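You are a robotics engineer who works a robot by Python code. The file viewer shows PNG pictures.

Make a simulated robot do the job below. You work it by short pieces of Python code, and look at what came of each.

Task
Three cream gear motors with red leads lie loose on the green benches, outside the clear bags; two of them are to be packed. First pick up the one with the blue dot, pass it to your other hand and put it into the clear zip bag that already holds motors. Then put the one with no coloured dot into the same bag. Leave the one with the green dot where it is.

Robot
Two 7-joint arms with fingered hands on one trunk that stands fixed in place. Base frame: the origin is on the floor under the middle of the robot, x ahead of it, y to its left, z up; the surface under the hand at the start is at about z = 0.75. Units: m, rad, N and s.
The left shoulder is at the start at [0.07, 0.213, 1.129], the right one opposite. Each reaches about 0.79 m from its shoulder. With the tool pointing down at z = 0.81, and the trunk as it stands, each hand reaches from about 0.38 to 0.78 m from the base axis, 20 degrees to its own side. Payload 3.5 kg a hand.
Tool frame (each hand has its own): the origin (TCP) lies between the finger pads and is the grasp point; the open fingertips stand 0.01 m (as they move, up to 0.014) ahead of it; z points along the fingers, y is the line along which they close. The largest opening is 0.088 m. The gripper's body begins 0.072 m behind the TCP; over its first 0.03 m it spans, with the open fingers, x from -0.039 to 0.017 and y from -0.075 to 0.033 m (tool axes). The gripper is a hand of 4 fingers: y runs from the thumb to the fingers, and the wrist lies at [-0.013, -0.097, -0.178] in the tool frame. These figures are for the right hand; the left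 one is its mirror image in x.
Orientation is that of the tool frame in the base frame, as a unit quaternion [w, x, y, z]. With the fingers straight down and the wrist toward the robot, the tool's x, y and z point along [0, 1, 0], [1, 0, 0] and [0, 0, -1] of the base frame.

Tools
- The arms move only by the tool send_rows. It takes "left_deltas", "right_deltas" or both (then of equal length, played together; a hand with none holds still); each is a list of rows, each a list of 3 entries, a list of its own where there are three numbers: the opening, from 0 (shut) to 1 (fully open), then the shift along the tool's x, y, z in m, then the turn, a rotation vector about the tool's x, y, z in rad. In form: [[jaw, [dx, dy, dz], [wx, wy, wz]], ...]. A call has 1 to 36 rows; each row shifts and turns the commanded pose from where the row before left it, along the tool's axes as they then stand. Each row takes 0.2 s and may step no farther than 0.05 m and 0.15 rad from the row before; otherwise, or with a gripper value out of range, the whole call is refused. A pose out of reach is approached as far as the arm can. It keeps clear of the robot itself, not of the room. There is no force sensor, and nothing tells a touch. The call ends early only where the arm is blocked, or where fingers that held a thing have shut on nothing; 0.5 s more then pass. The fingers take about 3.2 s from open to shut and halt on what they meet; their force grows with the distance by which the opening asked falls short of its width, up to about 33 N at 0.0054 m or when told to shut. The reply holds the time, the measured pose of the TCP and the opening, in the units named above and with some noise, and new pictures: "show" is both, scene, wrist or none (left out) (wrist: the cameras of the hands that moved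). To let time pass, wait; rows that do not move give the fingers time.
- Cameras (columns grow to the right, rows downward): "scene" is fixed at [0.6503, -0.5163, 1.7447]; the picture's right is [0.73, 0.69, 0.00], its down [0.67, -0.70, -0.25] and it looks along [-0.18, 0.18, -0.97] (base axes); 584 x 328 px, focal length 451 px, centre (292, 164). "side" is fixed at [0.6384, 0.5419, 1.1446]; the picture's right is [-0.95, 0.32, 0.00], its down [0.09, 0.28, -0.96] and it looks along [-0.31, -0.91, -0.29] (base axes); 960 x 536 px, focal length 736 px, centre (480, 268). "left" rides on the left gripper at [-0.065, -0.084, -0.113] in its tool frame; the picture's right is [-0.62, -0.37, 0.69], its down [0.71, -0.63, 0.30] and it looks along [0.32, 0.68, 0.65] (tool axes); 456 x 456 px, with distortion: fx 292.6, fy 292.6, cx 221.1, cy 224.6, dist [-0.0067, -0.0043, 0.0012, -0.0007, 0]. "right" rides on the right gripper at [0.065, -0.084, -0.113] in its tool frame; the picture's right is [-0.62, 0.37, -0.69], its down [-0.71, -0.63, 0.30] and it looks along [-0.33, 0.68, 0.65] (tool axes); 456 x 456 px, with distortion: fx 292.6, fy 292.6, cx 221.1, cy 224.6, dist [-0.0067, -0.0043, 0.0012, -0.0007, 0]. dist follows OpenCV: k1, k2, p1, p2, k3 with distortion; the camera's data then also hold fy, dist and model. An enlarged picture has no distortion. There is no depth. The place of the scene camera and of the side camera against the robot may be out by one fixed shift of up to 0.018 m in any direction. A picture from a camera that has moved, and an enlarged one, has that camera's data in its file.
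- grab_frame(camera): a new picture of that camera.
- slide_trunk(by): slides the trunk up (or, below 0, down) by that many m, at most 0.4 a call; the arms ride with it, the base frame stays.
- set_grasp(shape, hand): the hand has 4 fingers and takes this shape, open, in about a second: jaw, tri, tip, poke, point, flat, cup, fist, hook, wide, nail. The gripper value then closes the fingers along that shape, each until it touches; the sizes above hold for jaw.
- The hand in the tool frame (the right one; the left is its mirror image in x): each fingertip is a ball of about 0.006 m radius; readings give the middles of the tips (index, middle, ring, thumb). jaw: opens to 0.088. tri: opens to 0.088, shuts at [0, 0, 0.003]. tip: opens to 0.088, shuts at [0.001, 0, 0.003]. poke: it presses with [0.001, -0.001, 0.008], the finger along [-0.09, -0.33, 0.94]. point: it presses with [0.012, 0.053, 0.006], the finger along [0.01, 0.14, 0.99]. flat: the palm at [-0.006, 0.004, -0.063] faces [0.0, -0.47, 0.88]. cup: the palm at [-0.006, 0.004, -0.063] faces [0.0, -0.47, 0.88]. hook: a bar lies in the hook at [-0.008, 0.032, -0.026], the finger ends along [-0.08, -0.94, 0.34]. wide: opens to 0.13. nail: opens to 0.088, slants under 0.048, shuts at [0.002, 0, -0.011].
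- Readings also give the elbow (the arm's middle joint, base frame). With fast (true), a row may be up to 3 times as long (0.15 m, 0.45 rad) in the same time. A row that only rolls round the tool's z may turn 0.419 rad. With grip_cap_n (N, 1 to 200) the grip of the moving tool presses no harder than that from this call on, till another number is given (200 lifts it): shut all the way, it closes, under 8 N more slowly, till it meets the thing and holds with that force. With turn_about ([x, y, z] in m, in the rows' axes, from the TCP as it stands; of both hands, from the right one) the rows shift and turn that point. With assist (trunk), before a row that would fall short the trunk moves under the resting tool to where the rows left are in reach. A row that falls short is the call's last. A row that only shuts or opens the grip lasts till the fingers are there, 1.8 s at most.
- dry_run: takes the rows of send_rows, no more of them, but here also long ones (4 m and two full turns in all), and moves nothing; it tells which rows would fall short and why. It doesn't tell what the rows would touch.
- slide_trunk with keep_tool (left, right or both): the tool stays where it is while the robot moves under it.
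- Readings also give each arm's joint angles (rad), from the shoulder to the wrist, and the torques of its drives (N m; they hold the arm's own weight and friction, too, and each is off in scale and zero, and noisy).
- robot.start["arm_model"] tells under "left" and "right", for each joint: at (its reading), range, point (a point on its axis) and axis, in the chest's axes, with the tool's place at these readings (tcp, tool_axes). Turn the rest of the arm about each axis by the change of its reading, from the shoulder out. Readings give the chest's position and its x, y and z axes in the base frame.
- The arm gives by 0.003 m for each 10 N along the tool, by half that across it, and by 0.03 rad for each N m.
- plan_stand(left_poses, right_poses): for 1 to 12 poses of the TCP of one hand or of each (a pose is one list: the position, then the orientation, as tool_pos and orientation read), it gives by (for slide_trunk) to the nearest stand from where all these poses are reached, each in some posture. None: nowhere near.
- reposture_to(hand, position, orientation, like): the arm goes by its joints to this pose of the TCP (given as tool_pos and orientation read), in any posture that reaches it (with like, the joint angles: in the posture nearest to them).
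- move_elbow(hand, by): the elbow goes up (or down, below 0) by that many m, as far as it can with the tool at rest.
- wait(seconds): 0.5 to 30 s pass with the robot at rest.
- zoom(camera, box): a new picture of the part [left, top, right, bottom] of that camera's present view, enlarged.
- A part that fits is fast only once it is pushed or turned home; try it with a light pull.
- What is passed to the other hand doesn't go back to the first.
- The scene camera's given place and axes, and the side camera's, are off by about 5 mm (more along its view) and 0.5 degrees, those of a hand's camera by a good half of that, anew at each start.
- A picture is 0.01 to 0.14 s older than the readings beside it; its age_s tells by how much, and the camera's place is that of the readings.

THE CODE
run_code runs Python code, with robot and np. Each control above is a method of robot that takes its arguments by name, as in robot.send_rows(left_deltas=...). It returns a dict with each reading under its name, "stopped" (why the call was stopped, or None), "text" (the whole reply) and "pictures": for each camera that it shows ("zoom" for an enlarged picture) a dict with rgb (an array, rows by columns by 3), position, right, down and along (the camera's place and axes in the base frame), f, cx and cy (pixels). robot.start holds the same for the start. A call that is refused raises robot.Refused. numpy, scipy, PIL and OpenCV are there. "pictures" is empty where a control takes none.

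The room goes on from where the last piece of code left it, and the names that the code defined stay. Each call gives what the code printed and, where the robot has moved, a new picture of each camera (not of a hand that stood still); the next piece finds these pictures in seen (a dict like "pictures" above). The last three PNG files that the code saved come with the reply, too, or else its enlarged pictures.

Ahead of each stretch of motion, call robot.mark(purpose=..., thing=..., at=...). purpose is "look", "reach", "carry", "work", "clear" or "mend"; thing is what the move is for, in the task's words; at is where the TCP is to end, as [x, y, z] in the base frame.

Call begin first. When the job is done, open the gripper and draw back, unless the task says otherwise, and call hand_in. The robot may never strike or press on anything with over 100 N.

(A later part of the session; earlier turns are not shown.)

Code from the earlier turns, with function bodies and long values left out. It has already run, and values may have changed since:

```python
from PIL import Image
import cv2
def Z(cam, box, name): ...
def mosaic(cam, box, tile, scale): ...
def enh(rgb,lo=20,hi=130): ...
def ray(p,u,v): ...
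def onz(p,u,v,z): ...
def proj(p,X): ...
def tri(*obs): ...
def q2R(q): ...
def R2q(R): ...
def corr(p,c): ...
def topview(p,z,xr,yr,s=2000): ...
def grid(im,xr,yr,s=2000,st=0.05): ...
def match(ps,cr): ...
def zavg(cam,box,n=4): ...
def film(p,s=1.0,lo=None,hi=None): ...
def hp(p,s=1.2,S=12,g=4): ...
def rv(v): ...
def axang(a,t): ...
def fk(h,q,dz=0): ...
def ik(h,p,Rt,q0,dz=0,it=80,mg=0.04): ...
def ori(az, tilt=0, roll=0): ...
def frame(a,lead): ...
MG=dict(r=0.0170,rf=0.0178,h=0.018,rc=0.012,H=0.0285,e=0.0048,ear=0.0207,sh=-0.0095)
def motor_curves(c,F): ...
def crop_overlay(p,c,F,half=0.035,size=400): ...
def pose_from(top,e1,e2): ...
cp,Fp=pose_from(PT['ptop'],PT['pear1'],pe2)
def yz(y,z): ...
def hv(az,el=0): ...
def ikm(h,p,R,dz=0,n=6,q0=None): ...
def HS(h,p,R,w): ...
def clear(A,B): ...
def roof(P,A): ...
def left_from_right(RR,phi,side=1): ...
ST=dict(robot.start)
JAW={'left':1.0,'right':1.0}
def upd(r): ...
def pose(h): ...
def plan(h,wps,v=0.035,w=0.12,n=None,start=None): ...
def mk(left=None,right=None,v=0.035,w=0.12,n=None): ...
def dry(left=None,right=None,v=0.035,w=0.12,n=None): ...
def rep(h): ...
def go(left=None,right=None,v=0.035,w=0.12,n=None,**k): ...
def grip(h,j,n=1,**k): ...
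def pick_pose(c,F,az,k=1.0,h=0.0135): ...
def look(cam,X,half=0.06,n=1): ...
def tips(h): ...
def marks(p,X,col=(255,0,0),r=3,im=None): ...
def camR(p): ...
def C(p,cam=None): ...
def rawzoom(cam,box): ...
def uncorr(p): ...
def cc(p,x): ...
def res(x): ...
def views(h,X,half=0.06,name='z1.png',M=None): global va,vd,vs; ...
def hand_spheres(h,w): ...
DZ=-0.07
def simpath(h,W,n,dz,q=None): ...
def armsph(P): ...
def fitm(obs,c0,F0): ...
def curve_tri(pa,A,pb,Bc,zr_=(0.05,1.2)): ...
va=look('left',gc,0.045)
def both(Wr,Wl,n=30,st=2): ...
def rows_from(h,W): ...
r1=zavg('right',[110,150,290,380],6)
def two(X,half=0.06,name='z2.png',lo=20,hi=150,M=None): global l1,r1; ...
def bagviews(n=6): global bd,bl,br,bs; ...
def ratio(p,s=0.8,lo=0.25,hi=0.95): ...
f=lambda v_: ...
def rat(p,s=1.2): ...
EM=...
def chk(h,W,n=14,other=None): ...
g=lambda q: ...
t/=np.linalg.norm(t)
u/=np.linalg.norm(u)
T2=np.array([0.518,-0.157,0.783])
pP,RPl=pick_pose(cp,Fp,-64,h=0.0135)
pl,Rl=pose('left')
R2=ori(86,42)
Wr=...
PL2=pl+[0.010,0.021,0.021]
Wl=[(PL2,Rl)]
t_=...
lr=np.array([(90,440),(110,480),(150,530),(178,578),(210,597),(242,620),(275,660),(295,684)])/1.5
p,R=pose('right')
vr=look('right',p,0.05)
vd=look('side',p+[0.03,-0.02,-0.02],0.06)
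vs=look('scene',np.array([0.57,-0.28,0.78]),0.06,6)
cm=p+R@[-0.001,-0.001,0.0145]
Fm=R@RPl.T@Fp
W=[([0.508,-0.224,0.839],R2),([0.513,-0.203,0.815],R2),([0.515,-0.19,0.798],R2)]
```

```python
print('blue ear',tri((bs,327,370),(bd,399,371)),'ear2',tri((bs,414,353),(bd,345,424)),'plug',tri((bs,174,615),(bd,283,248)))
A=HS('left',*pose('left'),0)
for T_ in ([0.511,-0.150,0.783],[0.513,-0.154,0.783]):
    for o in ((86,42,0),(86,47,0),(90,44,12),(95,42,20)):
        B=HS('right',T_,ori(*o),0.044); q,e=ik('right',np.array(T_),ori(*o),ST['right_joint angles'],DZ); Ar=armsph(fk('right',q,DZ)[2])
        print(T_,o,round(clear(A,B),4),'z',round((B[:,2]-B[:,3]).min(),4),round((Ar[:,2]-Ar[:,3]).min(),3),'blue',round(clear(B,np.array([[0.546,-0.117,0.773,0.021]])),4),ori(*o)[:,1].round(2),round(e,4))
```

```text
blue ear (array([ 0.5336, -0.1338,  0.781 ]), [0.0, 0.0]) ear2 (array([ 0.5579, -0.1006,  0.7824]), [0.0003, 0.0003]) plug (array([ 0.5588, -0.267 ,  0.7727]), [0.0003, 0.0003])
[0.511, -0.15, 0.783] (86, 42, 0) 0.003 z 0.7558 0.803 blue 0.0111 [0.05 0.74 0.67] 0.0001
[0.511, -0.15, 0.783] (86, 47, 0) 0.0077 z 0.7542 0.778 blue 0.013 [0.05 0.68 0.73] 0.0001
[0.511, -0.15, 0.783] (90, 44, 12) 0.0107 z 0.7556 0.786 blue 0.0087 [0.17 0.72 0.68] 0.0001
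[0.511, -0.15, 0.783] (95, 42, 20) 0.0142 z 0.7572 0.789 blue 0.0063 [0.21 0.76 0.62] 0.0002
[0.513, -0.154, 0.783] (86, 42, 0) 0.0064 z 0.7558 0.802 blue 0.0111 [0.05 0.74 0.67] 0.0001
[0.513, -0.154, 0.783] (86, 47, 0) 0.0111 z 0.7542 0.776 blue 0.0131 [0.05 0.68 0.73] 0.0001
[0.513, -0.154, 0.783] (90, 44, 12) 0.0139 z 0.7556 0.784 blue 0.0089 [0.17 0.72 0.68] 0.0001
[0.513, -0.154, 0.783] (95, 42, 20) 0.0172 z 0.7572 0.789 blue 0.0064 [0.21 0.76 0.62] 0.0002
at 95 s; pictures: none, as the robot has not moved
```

```python
T2=np.array([0.510,-0.152,0.7845]); R2b=ori(89,44,9)
robot.mark(purpose='carry',thing='gear motor with no coloured dot, into the clear zip bag',at=[float(x) for x in T2])
go(right=[([0.512,-0.168,0.789],ori(88,43.5,7)),(T2,R2b)],v=0.009,w=0.06)
views('left',T2,0.07); two(T2,0.07,lo=5,hi=170)
```

```text
stopped: None clock 97.3 chest [0.0034, -0.0025, 1.0552]
right err [ 0.0001 -0.0009  0.0006] 0.008
right pos [0.5101, -0.1529, 0.7851] open 0.0265 q [1.365, 0.705, 0.817, 1.021, -1.033, -1.044, -1.14] elbow [0.299, -0.3888, 0.9889] 
  tips [[0.0077, 0.0184, 0.0034], [-0.007, 0.02, 0.0032], [-0.0217, -0.0046, -0.0552], [-0.0006, -0.0207, 0.0019]] 
  tau [13.41, 0.88, 4.79, -1.62, -1.02, 0.1, 0.08]
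at 97 s; pictures: scene, right, side, z1.png, z2.png
```

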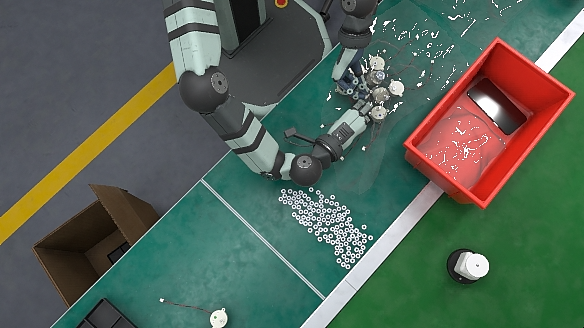

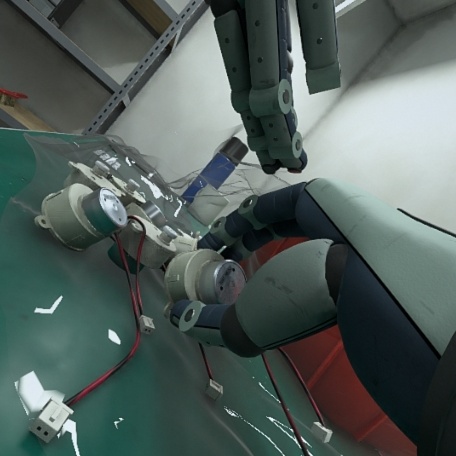

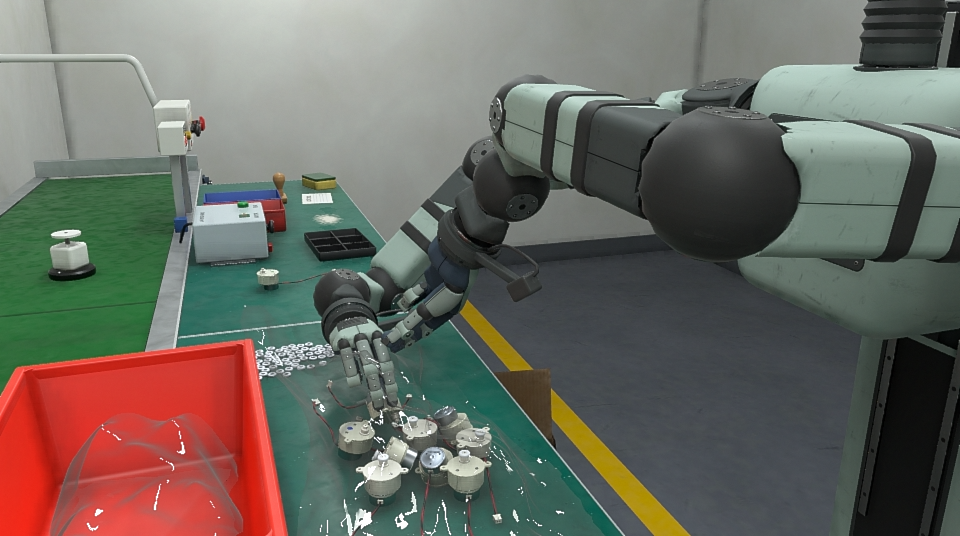

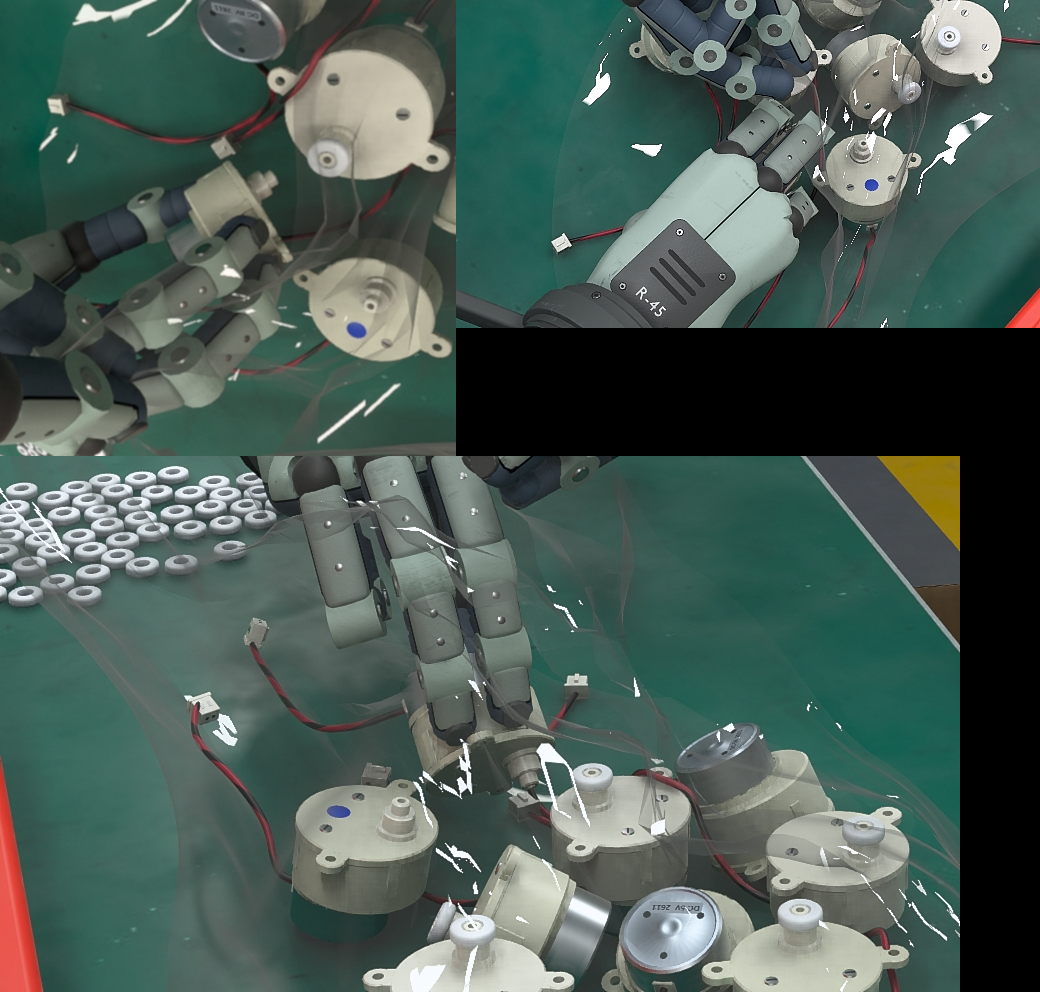

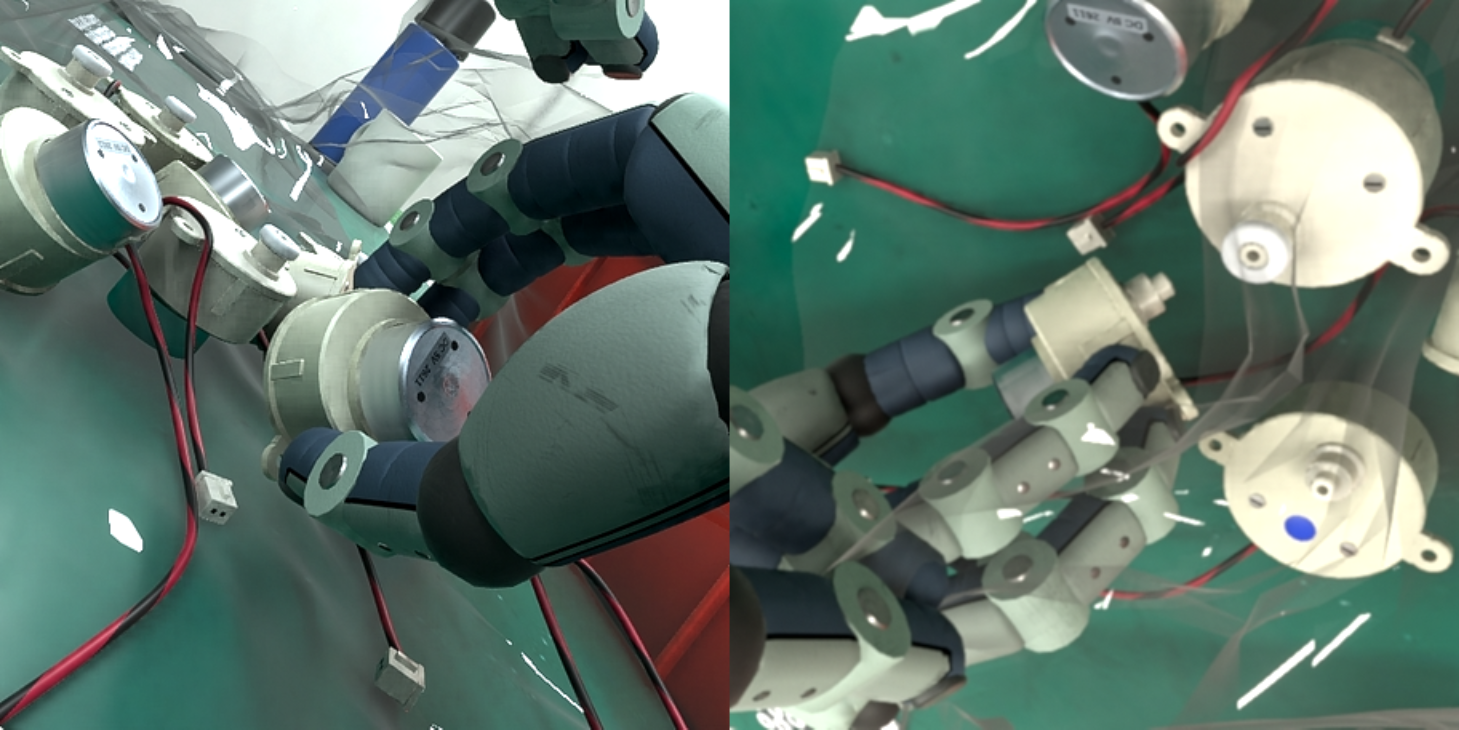

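```python
robot.mark(purpose='clear',thing='gear motor with no coloured dot',at=[0.50,-0.29,0.87])
grip('right',0.5)
views('left',T2,0.07); two(T2,0.07,lo=5,hi=170)
```

```text
stopped: None clock 98.8
right pos [0.5101, -0.1528, 0.7851] open 0.0436 q [1.363, 0.705, 0.817, 1.019, -1.033, -1.044, -1.14] elbow [0.299, -0.3888, 0.9889] 
  tips [[0.0071, 0.0285, 0.0024], [-0.0069, 0.0271, 0.0026], [-0.0213, -0.006, -0.0464], [-0.0003, -0.0292, 0.0028]] 
  tau [13.85, 1.31, 4.51, -1.36, -1.08, 0.19, 0.05]
at 100 s; pictures: scene, right, side, z1.png, z2.png
```

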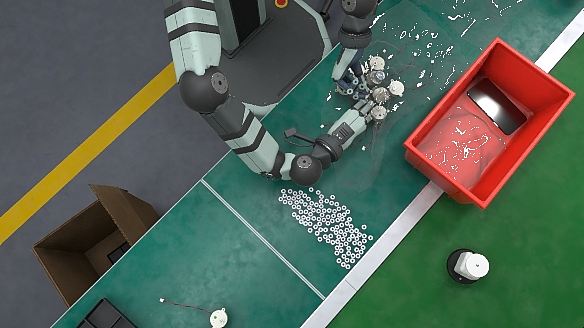

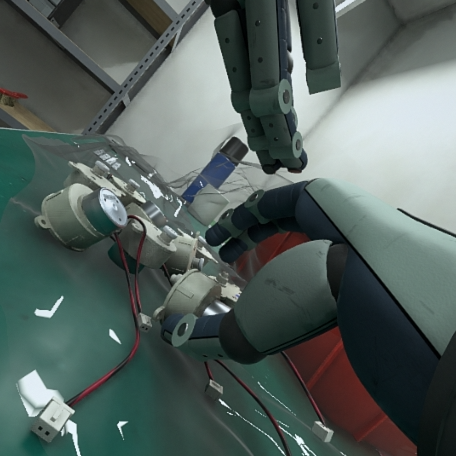

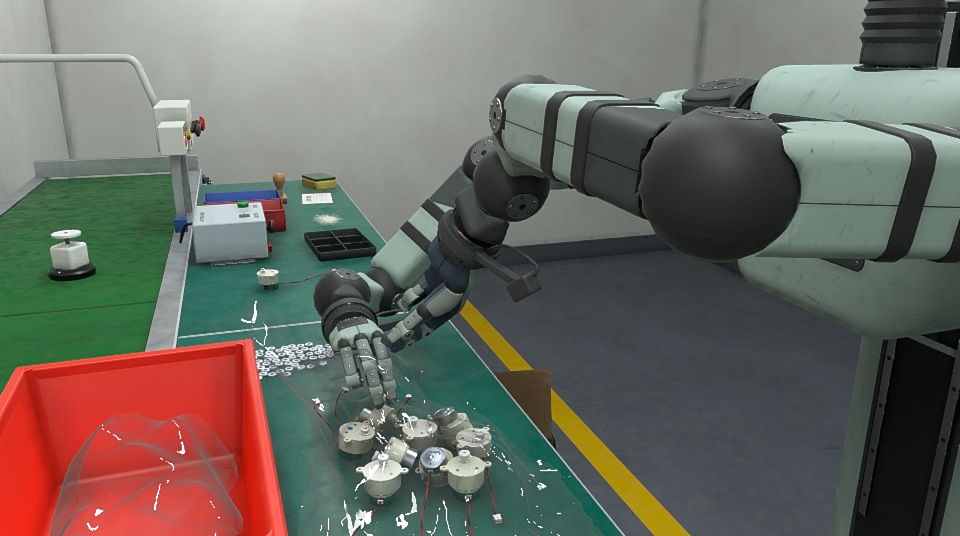

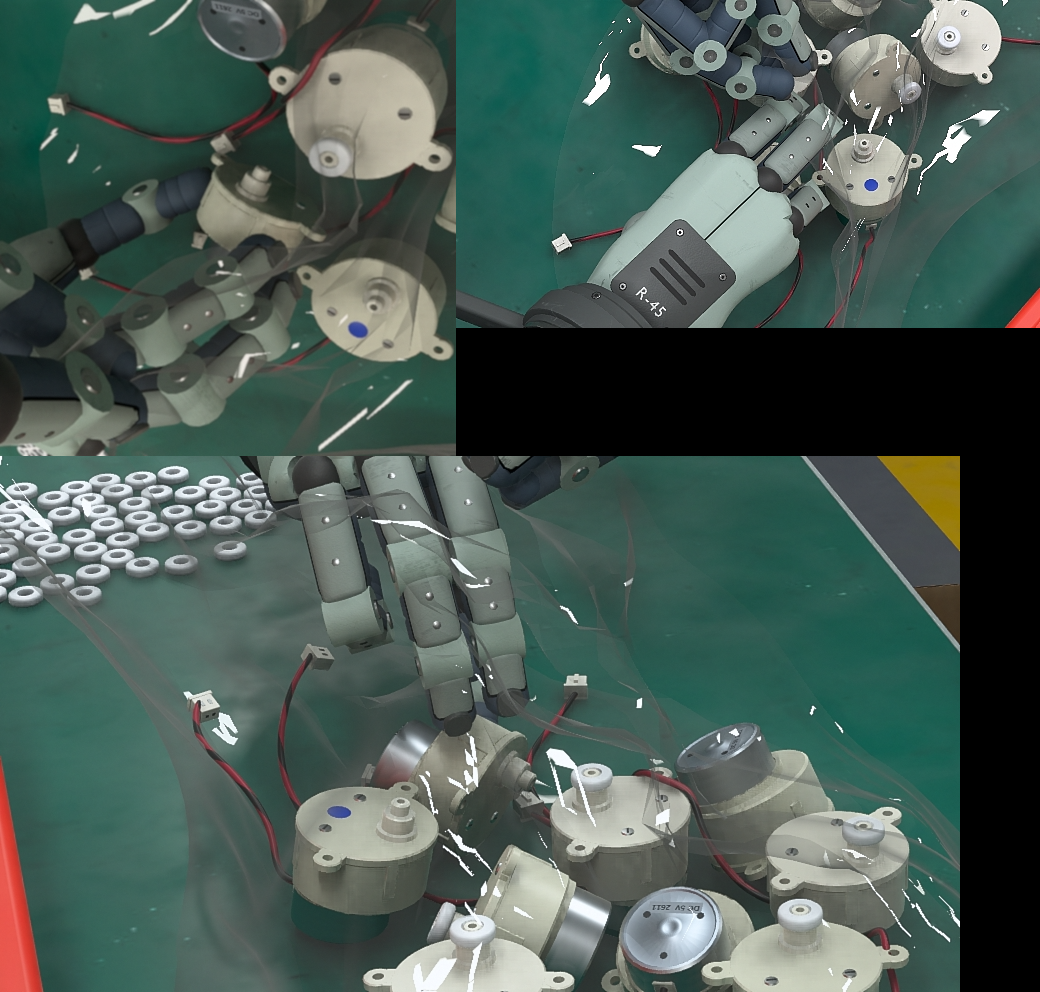

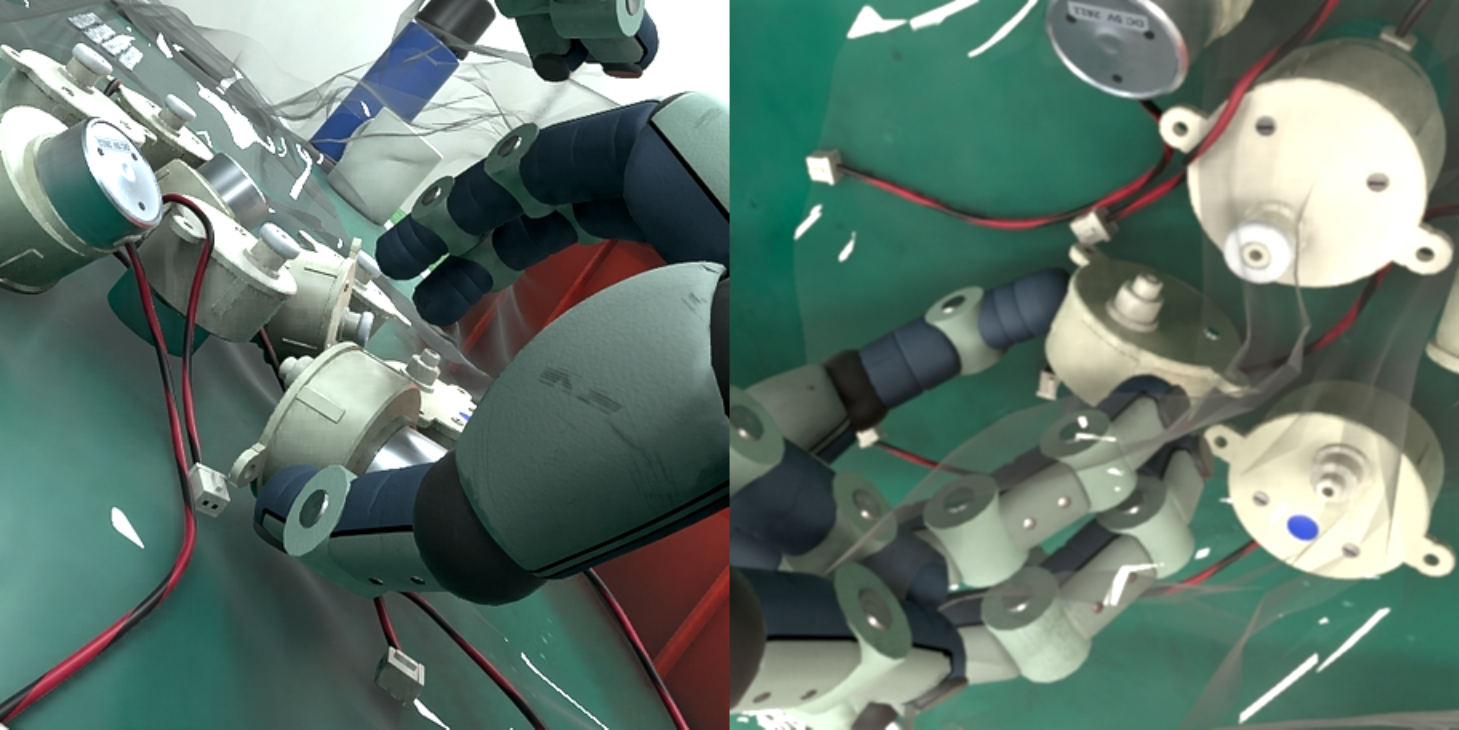

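```python
sh=tri((va,262,172),(vd,533,780-456)); e_=tri((va,218,159),(r1,246/1.6,466/1.6)); print(sh,e_)
obs=[(va,(MG['sh'],0,-0.008),262,172),(vd,(MG['sh'],0,-0.008),533,780-456),(va,(0,-MG['ear'],0.00075),218,159),(r1,(0,-MG['ear'],0.00075),246/1.6,466/1.6),(va,(0,MG['ear'],0.00075),315,235),(vd,(0,MG['ear'],0.00075),457,803-456)]
F0=frame([0.75,-0.6,0.25],[0.35,0.1,-0.9]); c2,F2=fitm(obs,np.array([0.51,-0.143,0.77]),F0); print(c2,F2,c2+F2[:,2]*0.012)
Image.fromarray(np.hstack([crop_overlay(q,c2,F2,size=456) for q in (va,vd,r1)])).save('z1.png'); print(tips('right'))
```

```text
(array([ 0.4985, -0.1422,  0.7717]), [0.0003, 0.0003]) (array([ 0.4985, -0.1639,  0.7598]), [0.001, 0.001])
res [-0.0001  0.0003  0.      0.0002  0.0001  0.0011 -0.001  -0.0003 -0.0004  0.0001  0.0004  0.0004]
[ 0.509  -0.1471  0.7668] [[ 0.5267  0.5277  0.6664]
 [ 0.0221  0.7752 -0.6313]
 [-0.8498  0.3472  0.3966]] [ 0.517  -0.1547  0.7716]
[[ 0.5069 -0.1305  0.8041]
 [ 0.5205 -0.132   0.8009]
 [ 0.5339 -0.1906  0.8105]
 [ 0.5061 -0.1716  0.7629]]
at 100 s; pictures: z1.png
```

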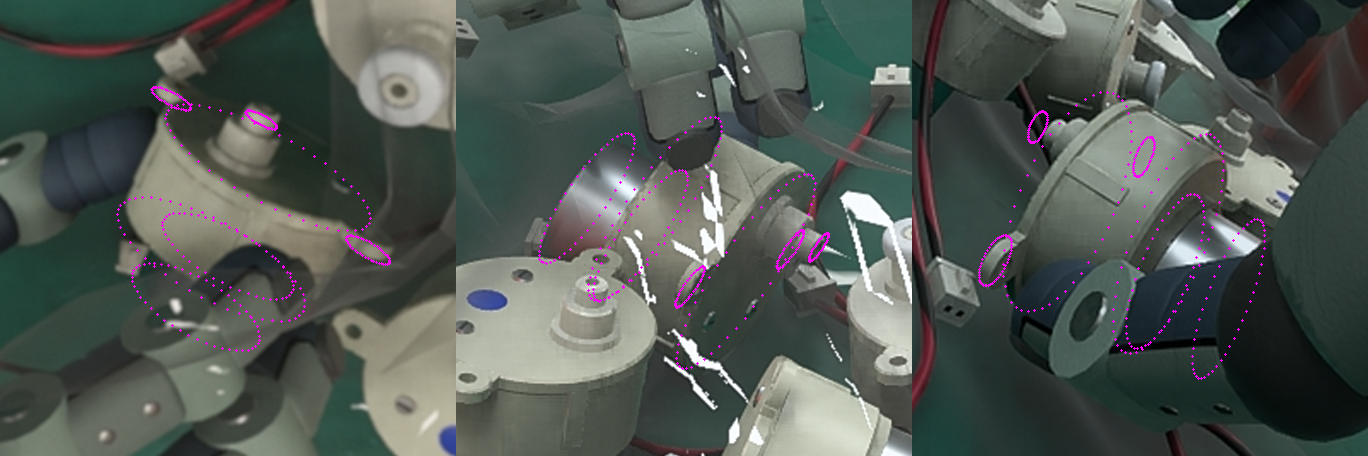

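```python
W=[([0.506,-0.19,0.794],R2b,0.5),([0.50,-0.26,0.83],ori(82,40,5),0.6),([0.49,-0.35,0.93],ori(62,20,0),1.0)]
chk('right',W,8)
robot.mark(purpose='clear',thing='gear motor with no coloured dot',at=[0.49,-0.35,0.93])
if dry(right=W,v=0.022)['text'].startswith('every'):
    go(right=W,v=0.022); views('left',np.array([0.53,-0.16,0.775]),0.08)
```

```text
[ 0.508 -0.167  0.788] [ 1.31  0.72  0.9   0.96 -1.04 -1.12 -1.11] e 0.0 other 0.015 zmin 0.76 arm z 0.789 EM 0.03
[ 0.505 -0.197  0.796] [ 1.31  0.78  0.94  0.95 -1.04 -1.19 -1.09] e 0.0 other 0.027 zmin 0.768 arm z 0.797 EM 0.057
[ 0.502 -0.235  0.814] [ 1.42  0.87  0.8   1.01 -1.09 -1.15 -1.09] e 0.0 other 0.043 zmin 0.785 arm z 0.822 EM 0.095
[ 0.499 -0.268  0.836] [ 1.63  0.94  0.56  1.11 -1.11 -1.07 -1.1 ] e 0.0 other 0.055 zmin 0.807 arm z 0.858 EM 0.129
[ 0.496 -0.298  0.862] [ 1.98  0.95  0.18  1.27 -1.05 -0.94 -1.15] e 0.0 other 0.072 zmin 0.832 arm z 0.913 EM 0.162
[ 0.493 -0.325  0.892] [ 2.29  0.9  -0.11  1.4  -0.98 -0.87 -1.17] e 0.0 other 0.095 zmin 0.864 arm z 0.968 EM 0.195
[ 0.491 -0.343  0.917] [ 2.47  0.84 -0.28  1.47 -0.93 -0.82 -1.17] e 0.0 other 0.115 zmin 0.89 arm z 1.006 EM 0.221
[ 0.49 -0.35  0.93] [ 2.54  0.8  -0.34  1.5  -0.91 -0.81 -1.16] e 0.0 other 0.124 zmin 0.904 arm z 1.012 EM 0.233
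14 rows: every row is in reach
right fingertips at the last pose, as now bent (base frame): [[0.498, -0.322, 0.937], [0.511, -0.329, 0.937], [0.5, -0.378, 0.972], [0.479, -0.373, 0.918]]
stopped: None clock 103.3 chest [0.003, -0.003, 1.0552]
right err [ 0.0018 -0.0012  0.0013] 0.004
right pos [0.4918, -0.3512, 0.9313] open 0.0833 q [2.569, 0.799, -0.347, 1.513, -0.89, -0.812, -1.161] elbow [0.1992, -0.4304, 1.2094] 
  tips [[0.0071, 0.0487, 0.0029], [-0.0074, 0.0502, 0.0036], [-0.0208, -0.0066, -0.0461], [-0.0002, -0.0503, 0.0011]] 
  tau [10.37, -9.57, 3.11, -3.28, -0.98, 0.18, 0.04]
at 104 s; pictures: scene, right, side, z1.png
```

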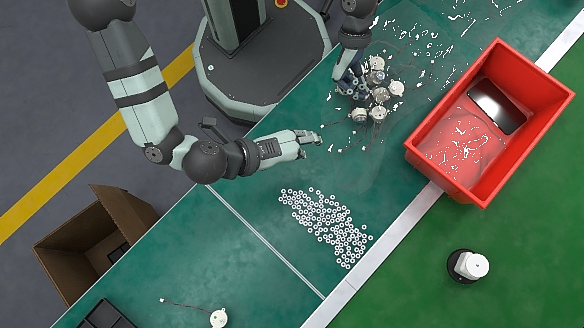

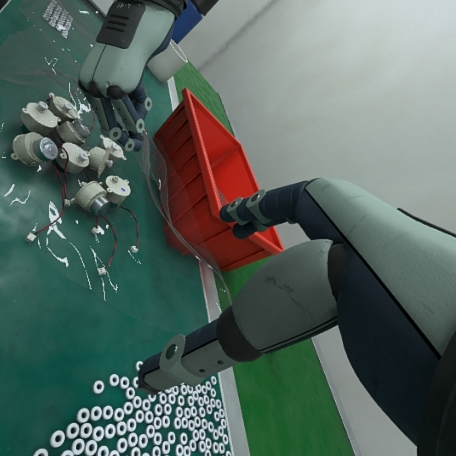

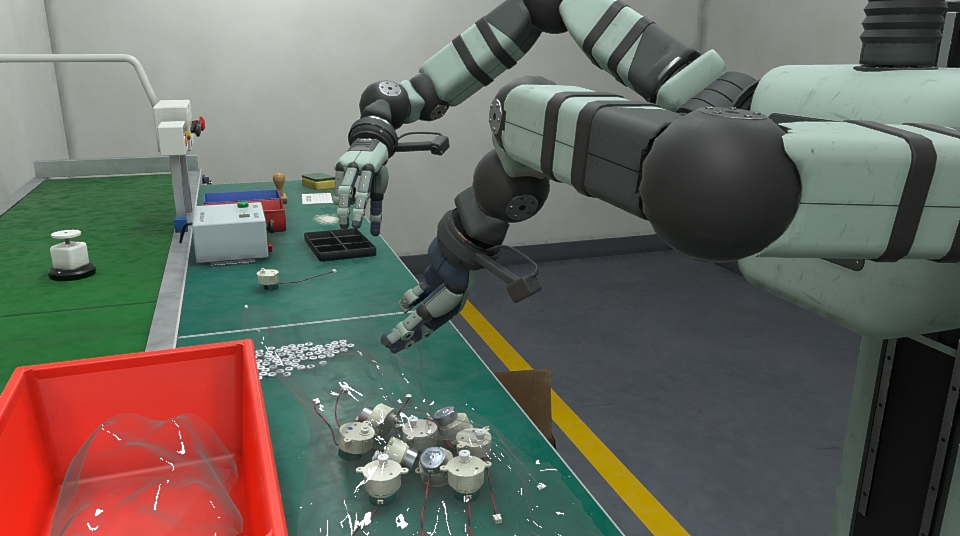

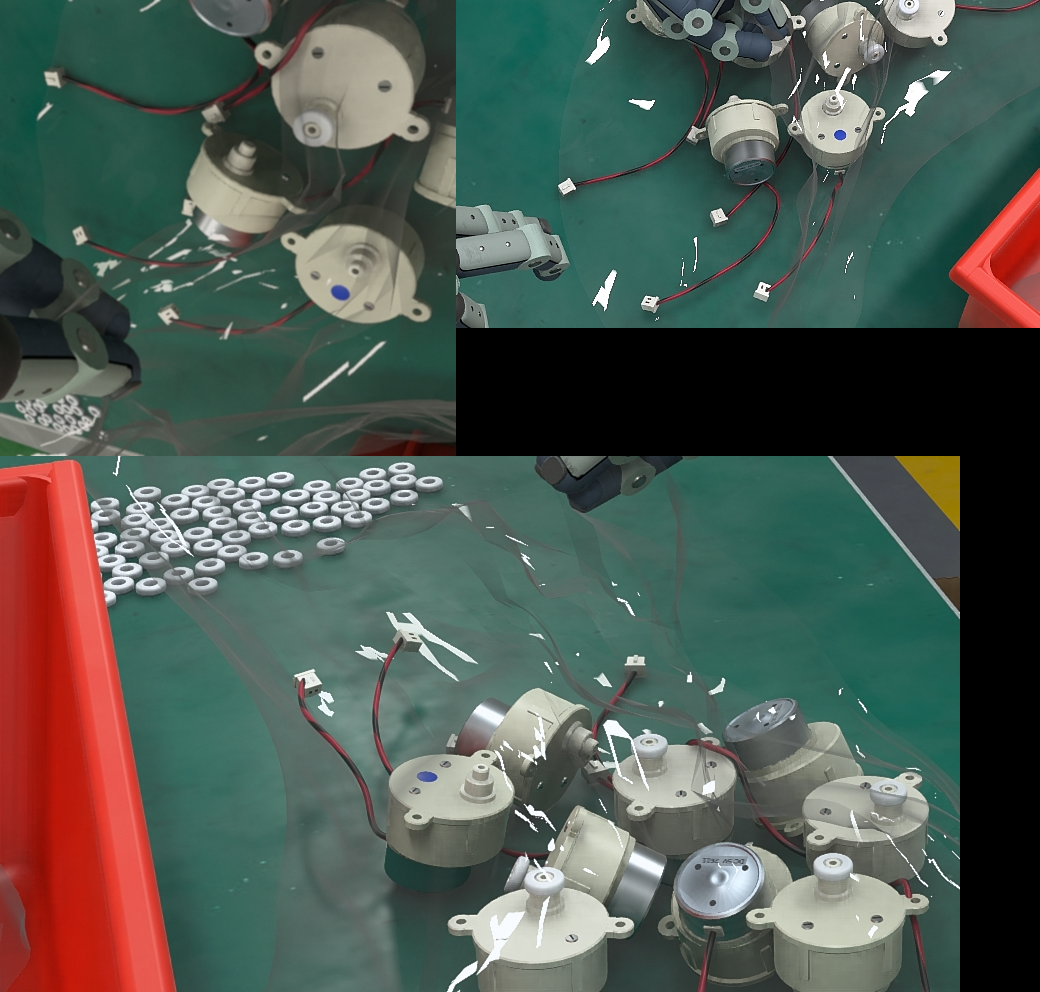

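```python
pl,Rl=pose('left')
PD=np.array([0.487,-0.181,0.808])
for ang in (22,14,6):
    RD=rv(t*np.radians(ang))@Rl
    W=[([0.492,-0.167,0.845],rv(t*np.radians(ang/2))@Rl),(PD,RD)]
    print(ang,RD[:,1],(rv(t*np.radians(ang))@u))
    if dry(left=W,v=0.012)['text'].startswith('every'): break
chk('left',W,5)
A=HS('left',PD,RD,0.022); print((A[:,2]-A[:,3]).min(),clear(A,EM),clear(A,np.array([[0.515,-0.152,0.77,0.021]])))
robot.mark(purpose='work',thing='lay the lip of the clear zip bag back over the motors',at=[float(x) for x in PD])
go(left=W,v=0.012); bagviews()
```

```text
22 [-0.2091 -0.5404 -0.815 ] [-0.5356 -0.6374  0.5539]
9 rows: left hand would fall short: row 9 (row 9: joint 2 at its end (1 is at the shoulder); short by 0.004 m and 0.017 rad; the last pose is in reach with the trunk moved by 0.1 m; with assist the robot looks for a place from which the rows are in reach)
left fingertips at the last pose, as now bent (base frame): [[0.487, -0.177, 0.8], [0.492, -0.188, 0.806], [0.445, -0.207, 0.842], [0.49, -0.177, 0.81]]
14 [-0.2815 -0.6235 -0.7294] [-0.5022 -0.5561  0.6622]
9 rows: every row is in reach
left fingertips at the last pose, as now bent (base frame): [[0.486, -0.178, 0.8], [0.492, -0.188, 0.806], [0.447, -0.202, 0.848], [0.49, -0.177, 0.809]]
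[ 0.5   -0.149  0.861] [ 1.61 -0.06  1.63  1.49  1.14  0.4  -2.65] e 0.0 other 0.123 zmin 0.845 arm z 0.985 EM 0.064
[ 0.494 -0.162  0.851] [ 1.62 -0.15  1.59  1.44  1.16  0.44 -2.62] e 0.0 other 0.119 zmin 0.835 arm z 0.974 EM 0.063
[ 0.49  -0.173  0.834] [ 1.61 -0.25  1.53  1.36  1.18  0.48 -2.61] e 0.0 other 0.122 zmin 0.817 arm z 0.955 EM 0.056
[ 0.487 -0.179  0.817] [ 1.59 -0.31  1.48  1.3   1.17  0.52 -2.61] e 0.0 other 0.126 zmin 0.799 arm z 0.936 EM 0.05
[ 0.487 -0.181  0.808] [ 1.58 -0.34  1.46  1.26  1.17  0.53 -2.62] e 0.0 other 0.128 zmin 0.789 arm z 0.926 EM 0.048
0.7841303818318877 0.04953812830320954 0.0241359414119736
stopped: None clock 107.3 chest [0.0027, -0.0033, 1.0549]
left err [ 0.0006 -0.0001  0.0013] 0.009
left pos [0.4876, -0.1811, 0.8093] open 0.0 q [1.59, -0.335, 1.463, 1.29, 1.189, 0.539, -2.594] elbow [0.3386, 0.0911, 1.058] 
  tips [[-0.0072, 0.0046, 0.0035], [0.0062, 0.0045, 0.0051], [0.0207, -0.0046, -0.0546], [-0.0018, -0.0045, 0.0036]] 
  tau [11.82, -0.25, 6.27, -0.34, -0.37, 0.58, 0.11]
at 109 s; pictures: scene, left, side, z1.png, z2.png, z3.png
```

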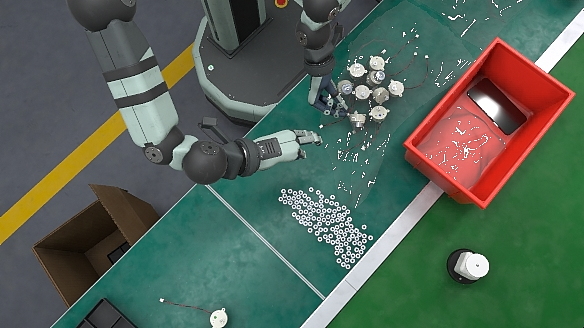

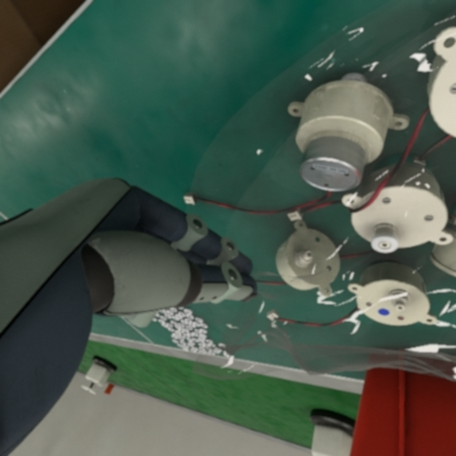

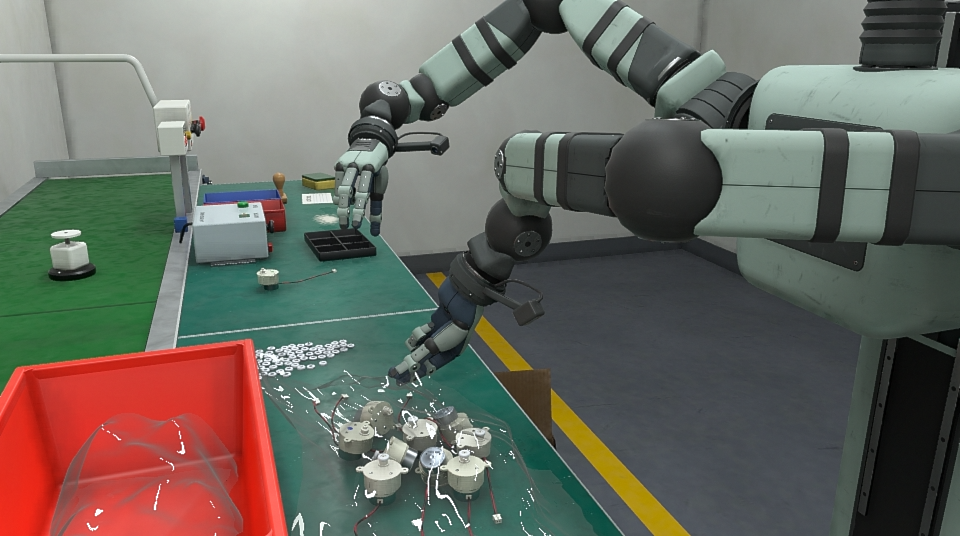

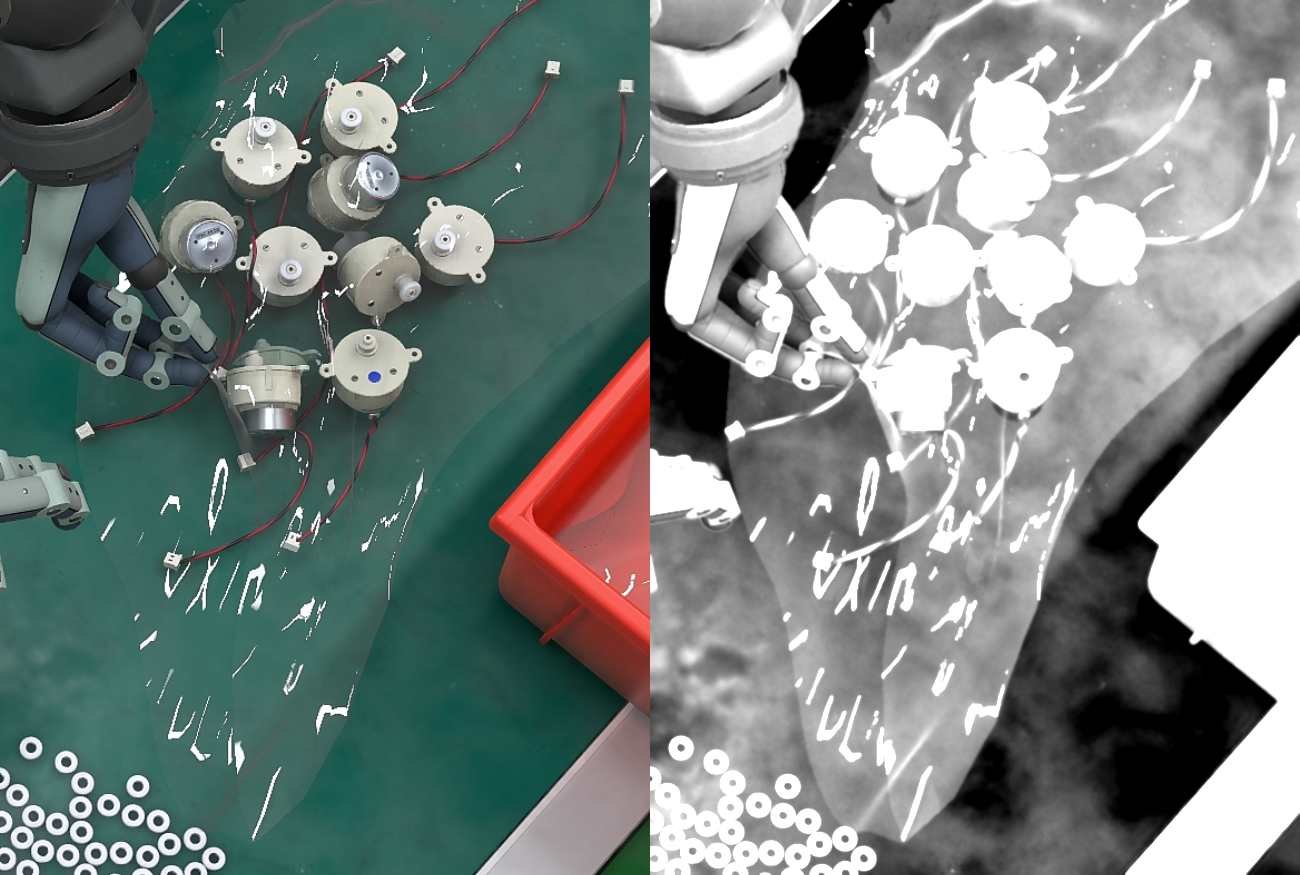

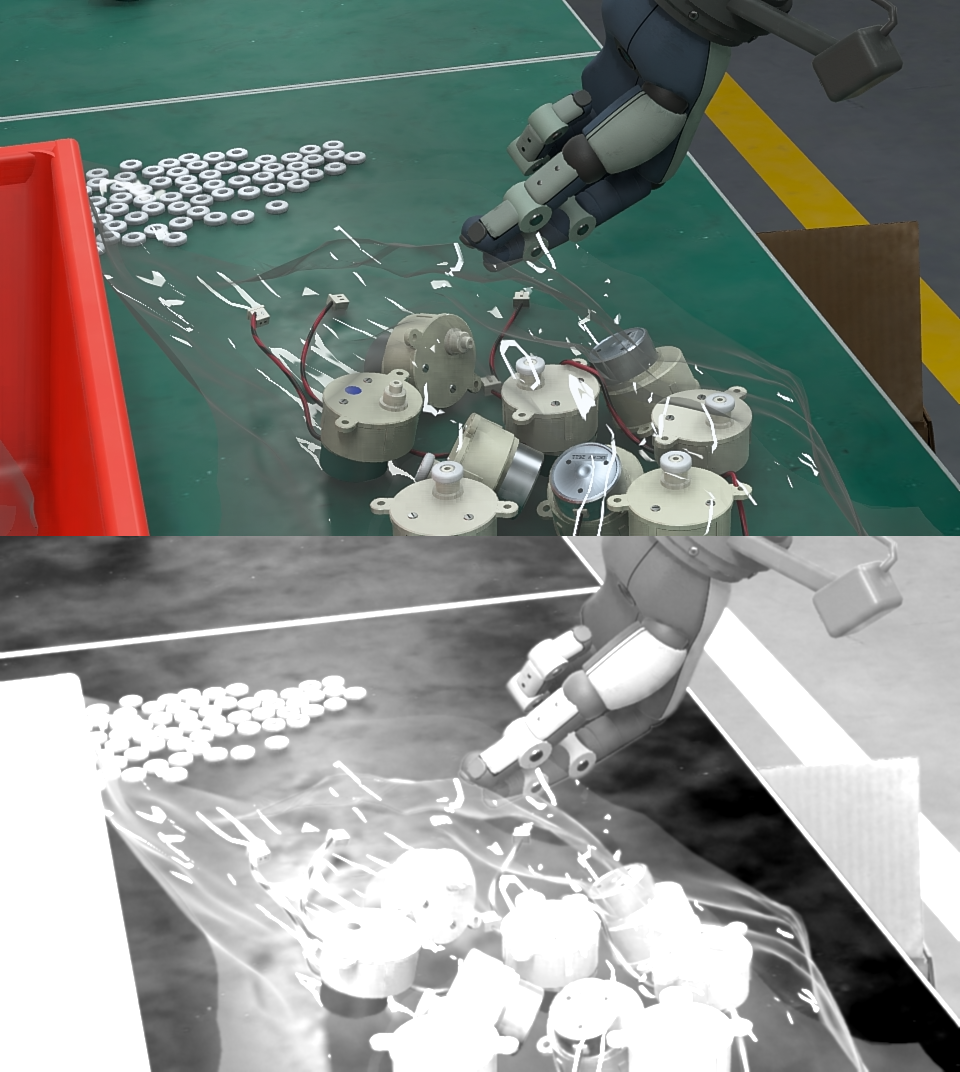

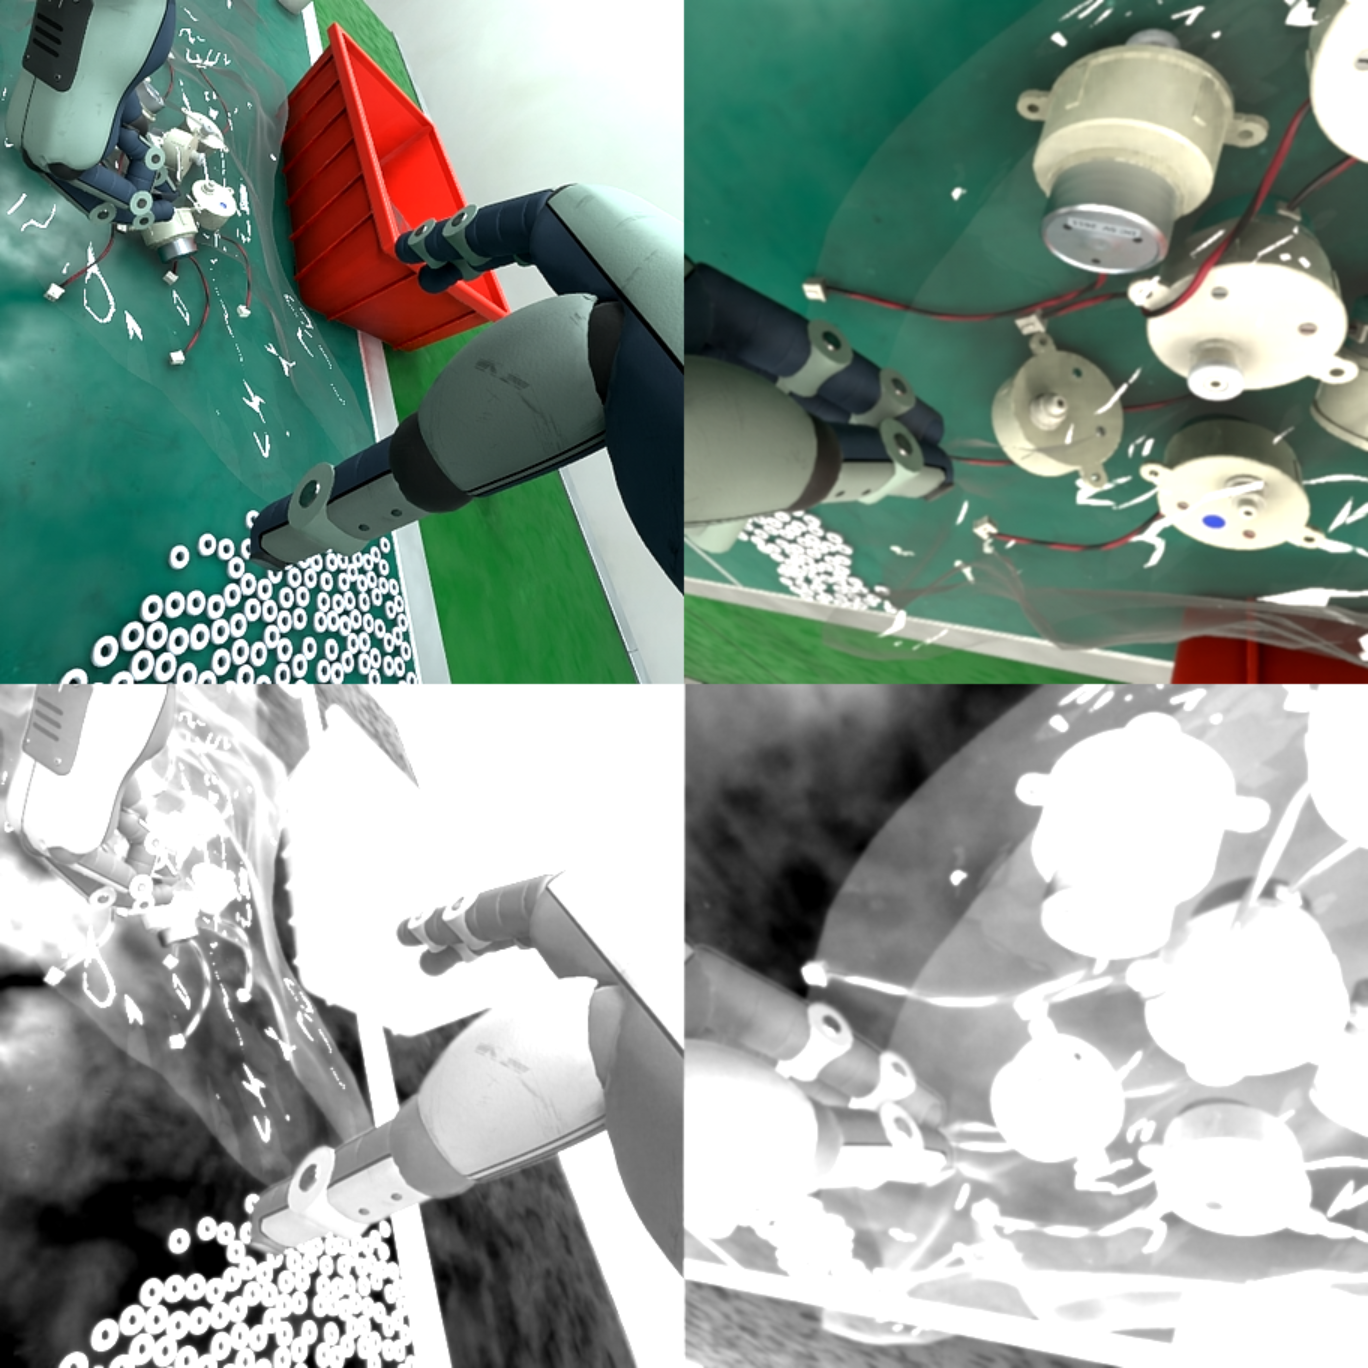

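```python
pl,Rl=pose('left')
Ra=rv([0,0,np.radians(-8)])@rv(t*np.radians(-5))@Rl; Rb=rv([0,0,np.radians(-10)])@rv(t*np.radians(-14))@Rl
JAW['left']=0.22
W=[(pl+[-0.028,-0.022,0.012],Ra,0.25),(pl+[-0.045,-0.028,0.05],Rb,0.45),([0.445,-0.15,0.95],Rb,1.0)]
chk('left',W,10)
ok=dry(left=W,v=0.018)['text'].startswith('every')
if ok:
    robot.mark(purpose='clear',thing='clear zip bag that holds motors',at=[0.445,-0.15,0.95])
    grip('left',0.22)
    go(left=W,v=0.018); bagviews()
```

```text
[ 0.482 -0.186  0.81 ] [ 1.58 -0.34  1.46  1.28  1.16  0.53 -2.63] e 0.0 other 0.128 zmin 0.787 arm z 0.928 EM 0.053
[ 0.471 -0.196  0.814] [ 1.58 -0.32  1.48  1.33  1.13  0.51 -2.65] e 0.0 other 0.13 zmin 0.79 arm z 0.933 EM 0.06
[ 0.459 -0.203  0.822] [ 1.59 -0.28  1.51  1.4   1.11  0.48 -2.69] e 0.0 other 0.133 zmin 0.799 arm z 0.943 EM 0.069
[ 0.447 -0.208  0.84 ] [ 1.6  -0.23  1.57  1.47  1.11  0.43 -2.68] e 0.0 other 0.125 zmin 0.815 arm z 0.963 EM 0.082
[ 0.443 -0.209  0.863] [ 1.62 -0.19  1.64  1.5   1.11  0.37 -2.68] e 0.0 other 0.117 zmin 0.835 arm z 0.986 EM 0.098
[ 0.443 -0.204  0.883] [ 1.66 -0.18  1.68  1.52  1.15  0.34 -2.66] e 0.0 other 0.112 zmin 0.853 arm z 1.007 EM 0.108
[ 0.443 -0.193  0.904] [ 1.69 -0.14  1.72  1.56  1.2   0.31 -2.63] e 0.0 other 0.113 zmin 0.871 arm z 1.012 EM 0.116
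[ 0.444 -0.175  0.926] [ 1.73 -0.09  1.76  1.62  1.25  0.27 -2.6 ] e 0.0 other 0.119 zmin 0.889 arm z 1.012 EM 0.122
[ 0.444 -0.159  0.942] [ 1.75 -0.04  1.8   1.67  1.29  0.24 -2.59] e 0.0 other 0.127 zmin 0.903 arm z 1.012 EM 0.128
[ 0.445 -0.15   0.95 ] [ 1.76 -0.01  1.82  1.69  1.3   0.22 -2.58] e 0.0 other 0.132 zmin 0.91 arm z 1.012 EM 0.131
13 rows: every row is in reach
left fingertips at the last pose, as now bent (base frame): [[0.443, -0.148, 0.941], [0.448, -0.158, 0.948], [0.409, -0.155, 0.997], [0.449, -0.146, 0.949]]
stopped: None clock 110.0
left pos [0.4873, -0.1809, 0.8085] open 0.0224 q [1.59, -0.335, 1.463, 1.293, 1.189, 0.541, -2.592] elbow [0.3386, 0.0911, 1.058] 
  tips [[-0.0067, 0.016, 0.0037], [0.0081, 0.016, 0.0025], [0.0208, -0.0068, -0.047], [0.0, -0.0173, 0.0016]] 
  tau [12.27, 0.0, 6.22, -0.15, -0.19, 0.67, 0.2]
stopped: None clock 113.1 chest [0.0029, -0.0017, 1.0606]
left err [0.0005 0.0001 0.001 ] 0.007
left pos [0.4455, -0.1499, 0.951] open 0.0758 q [1.873, 0.01, 1.705, 1.735, 1.19, 0.143, -2.508] elbow [0.351, 0.1873, 1.1517] 
  tips [[-0.0083, 0.0439, 0.0027], [0.007, 0.045, 0.003], [0.0208, -0.0068, -0.047], [0.0, -0.0446, 0.0019]] 
  tau [12.5, 2.27, 7.2, -1.17, -0.4, 0.66, 0.27]
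at 113 s; pictures: scene, left, side, z1.png, z2.png, z3.png
```

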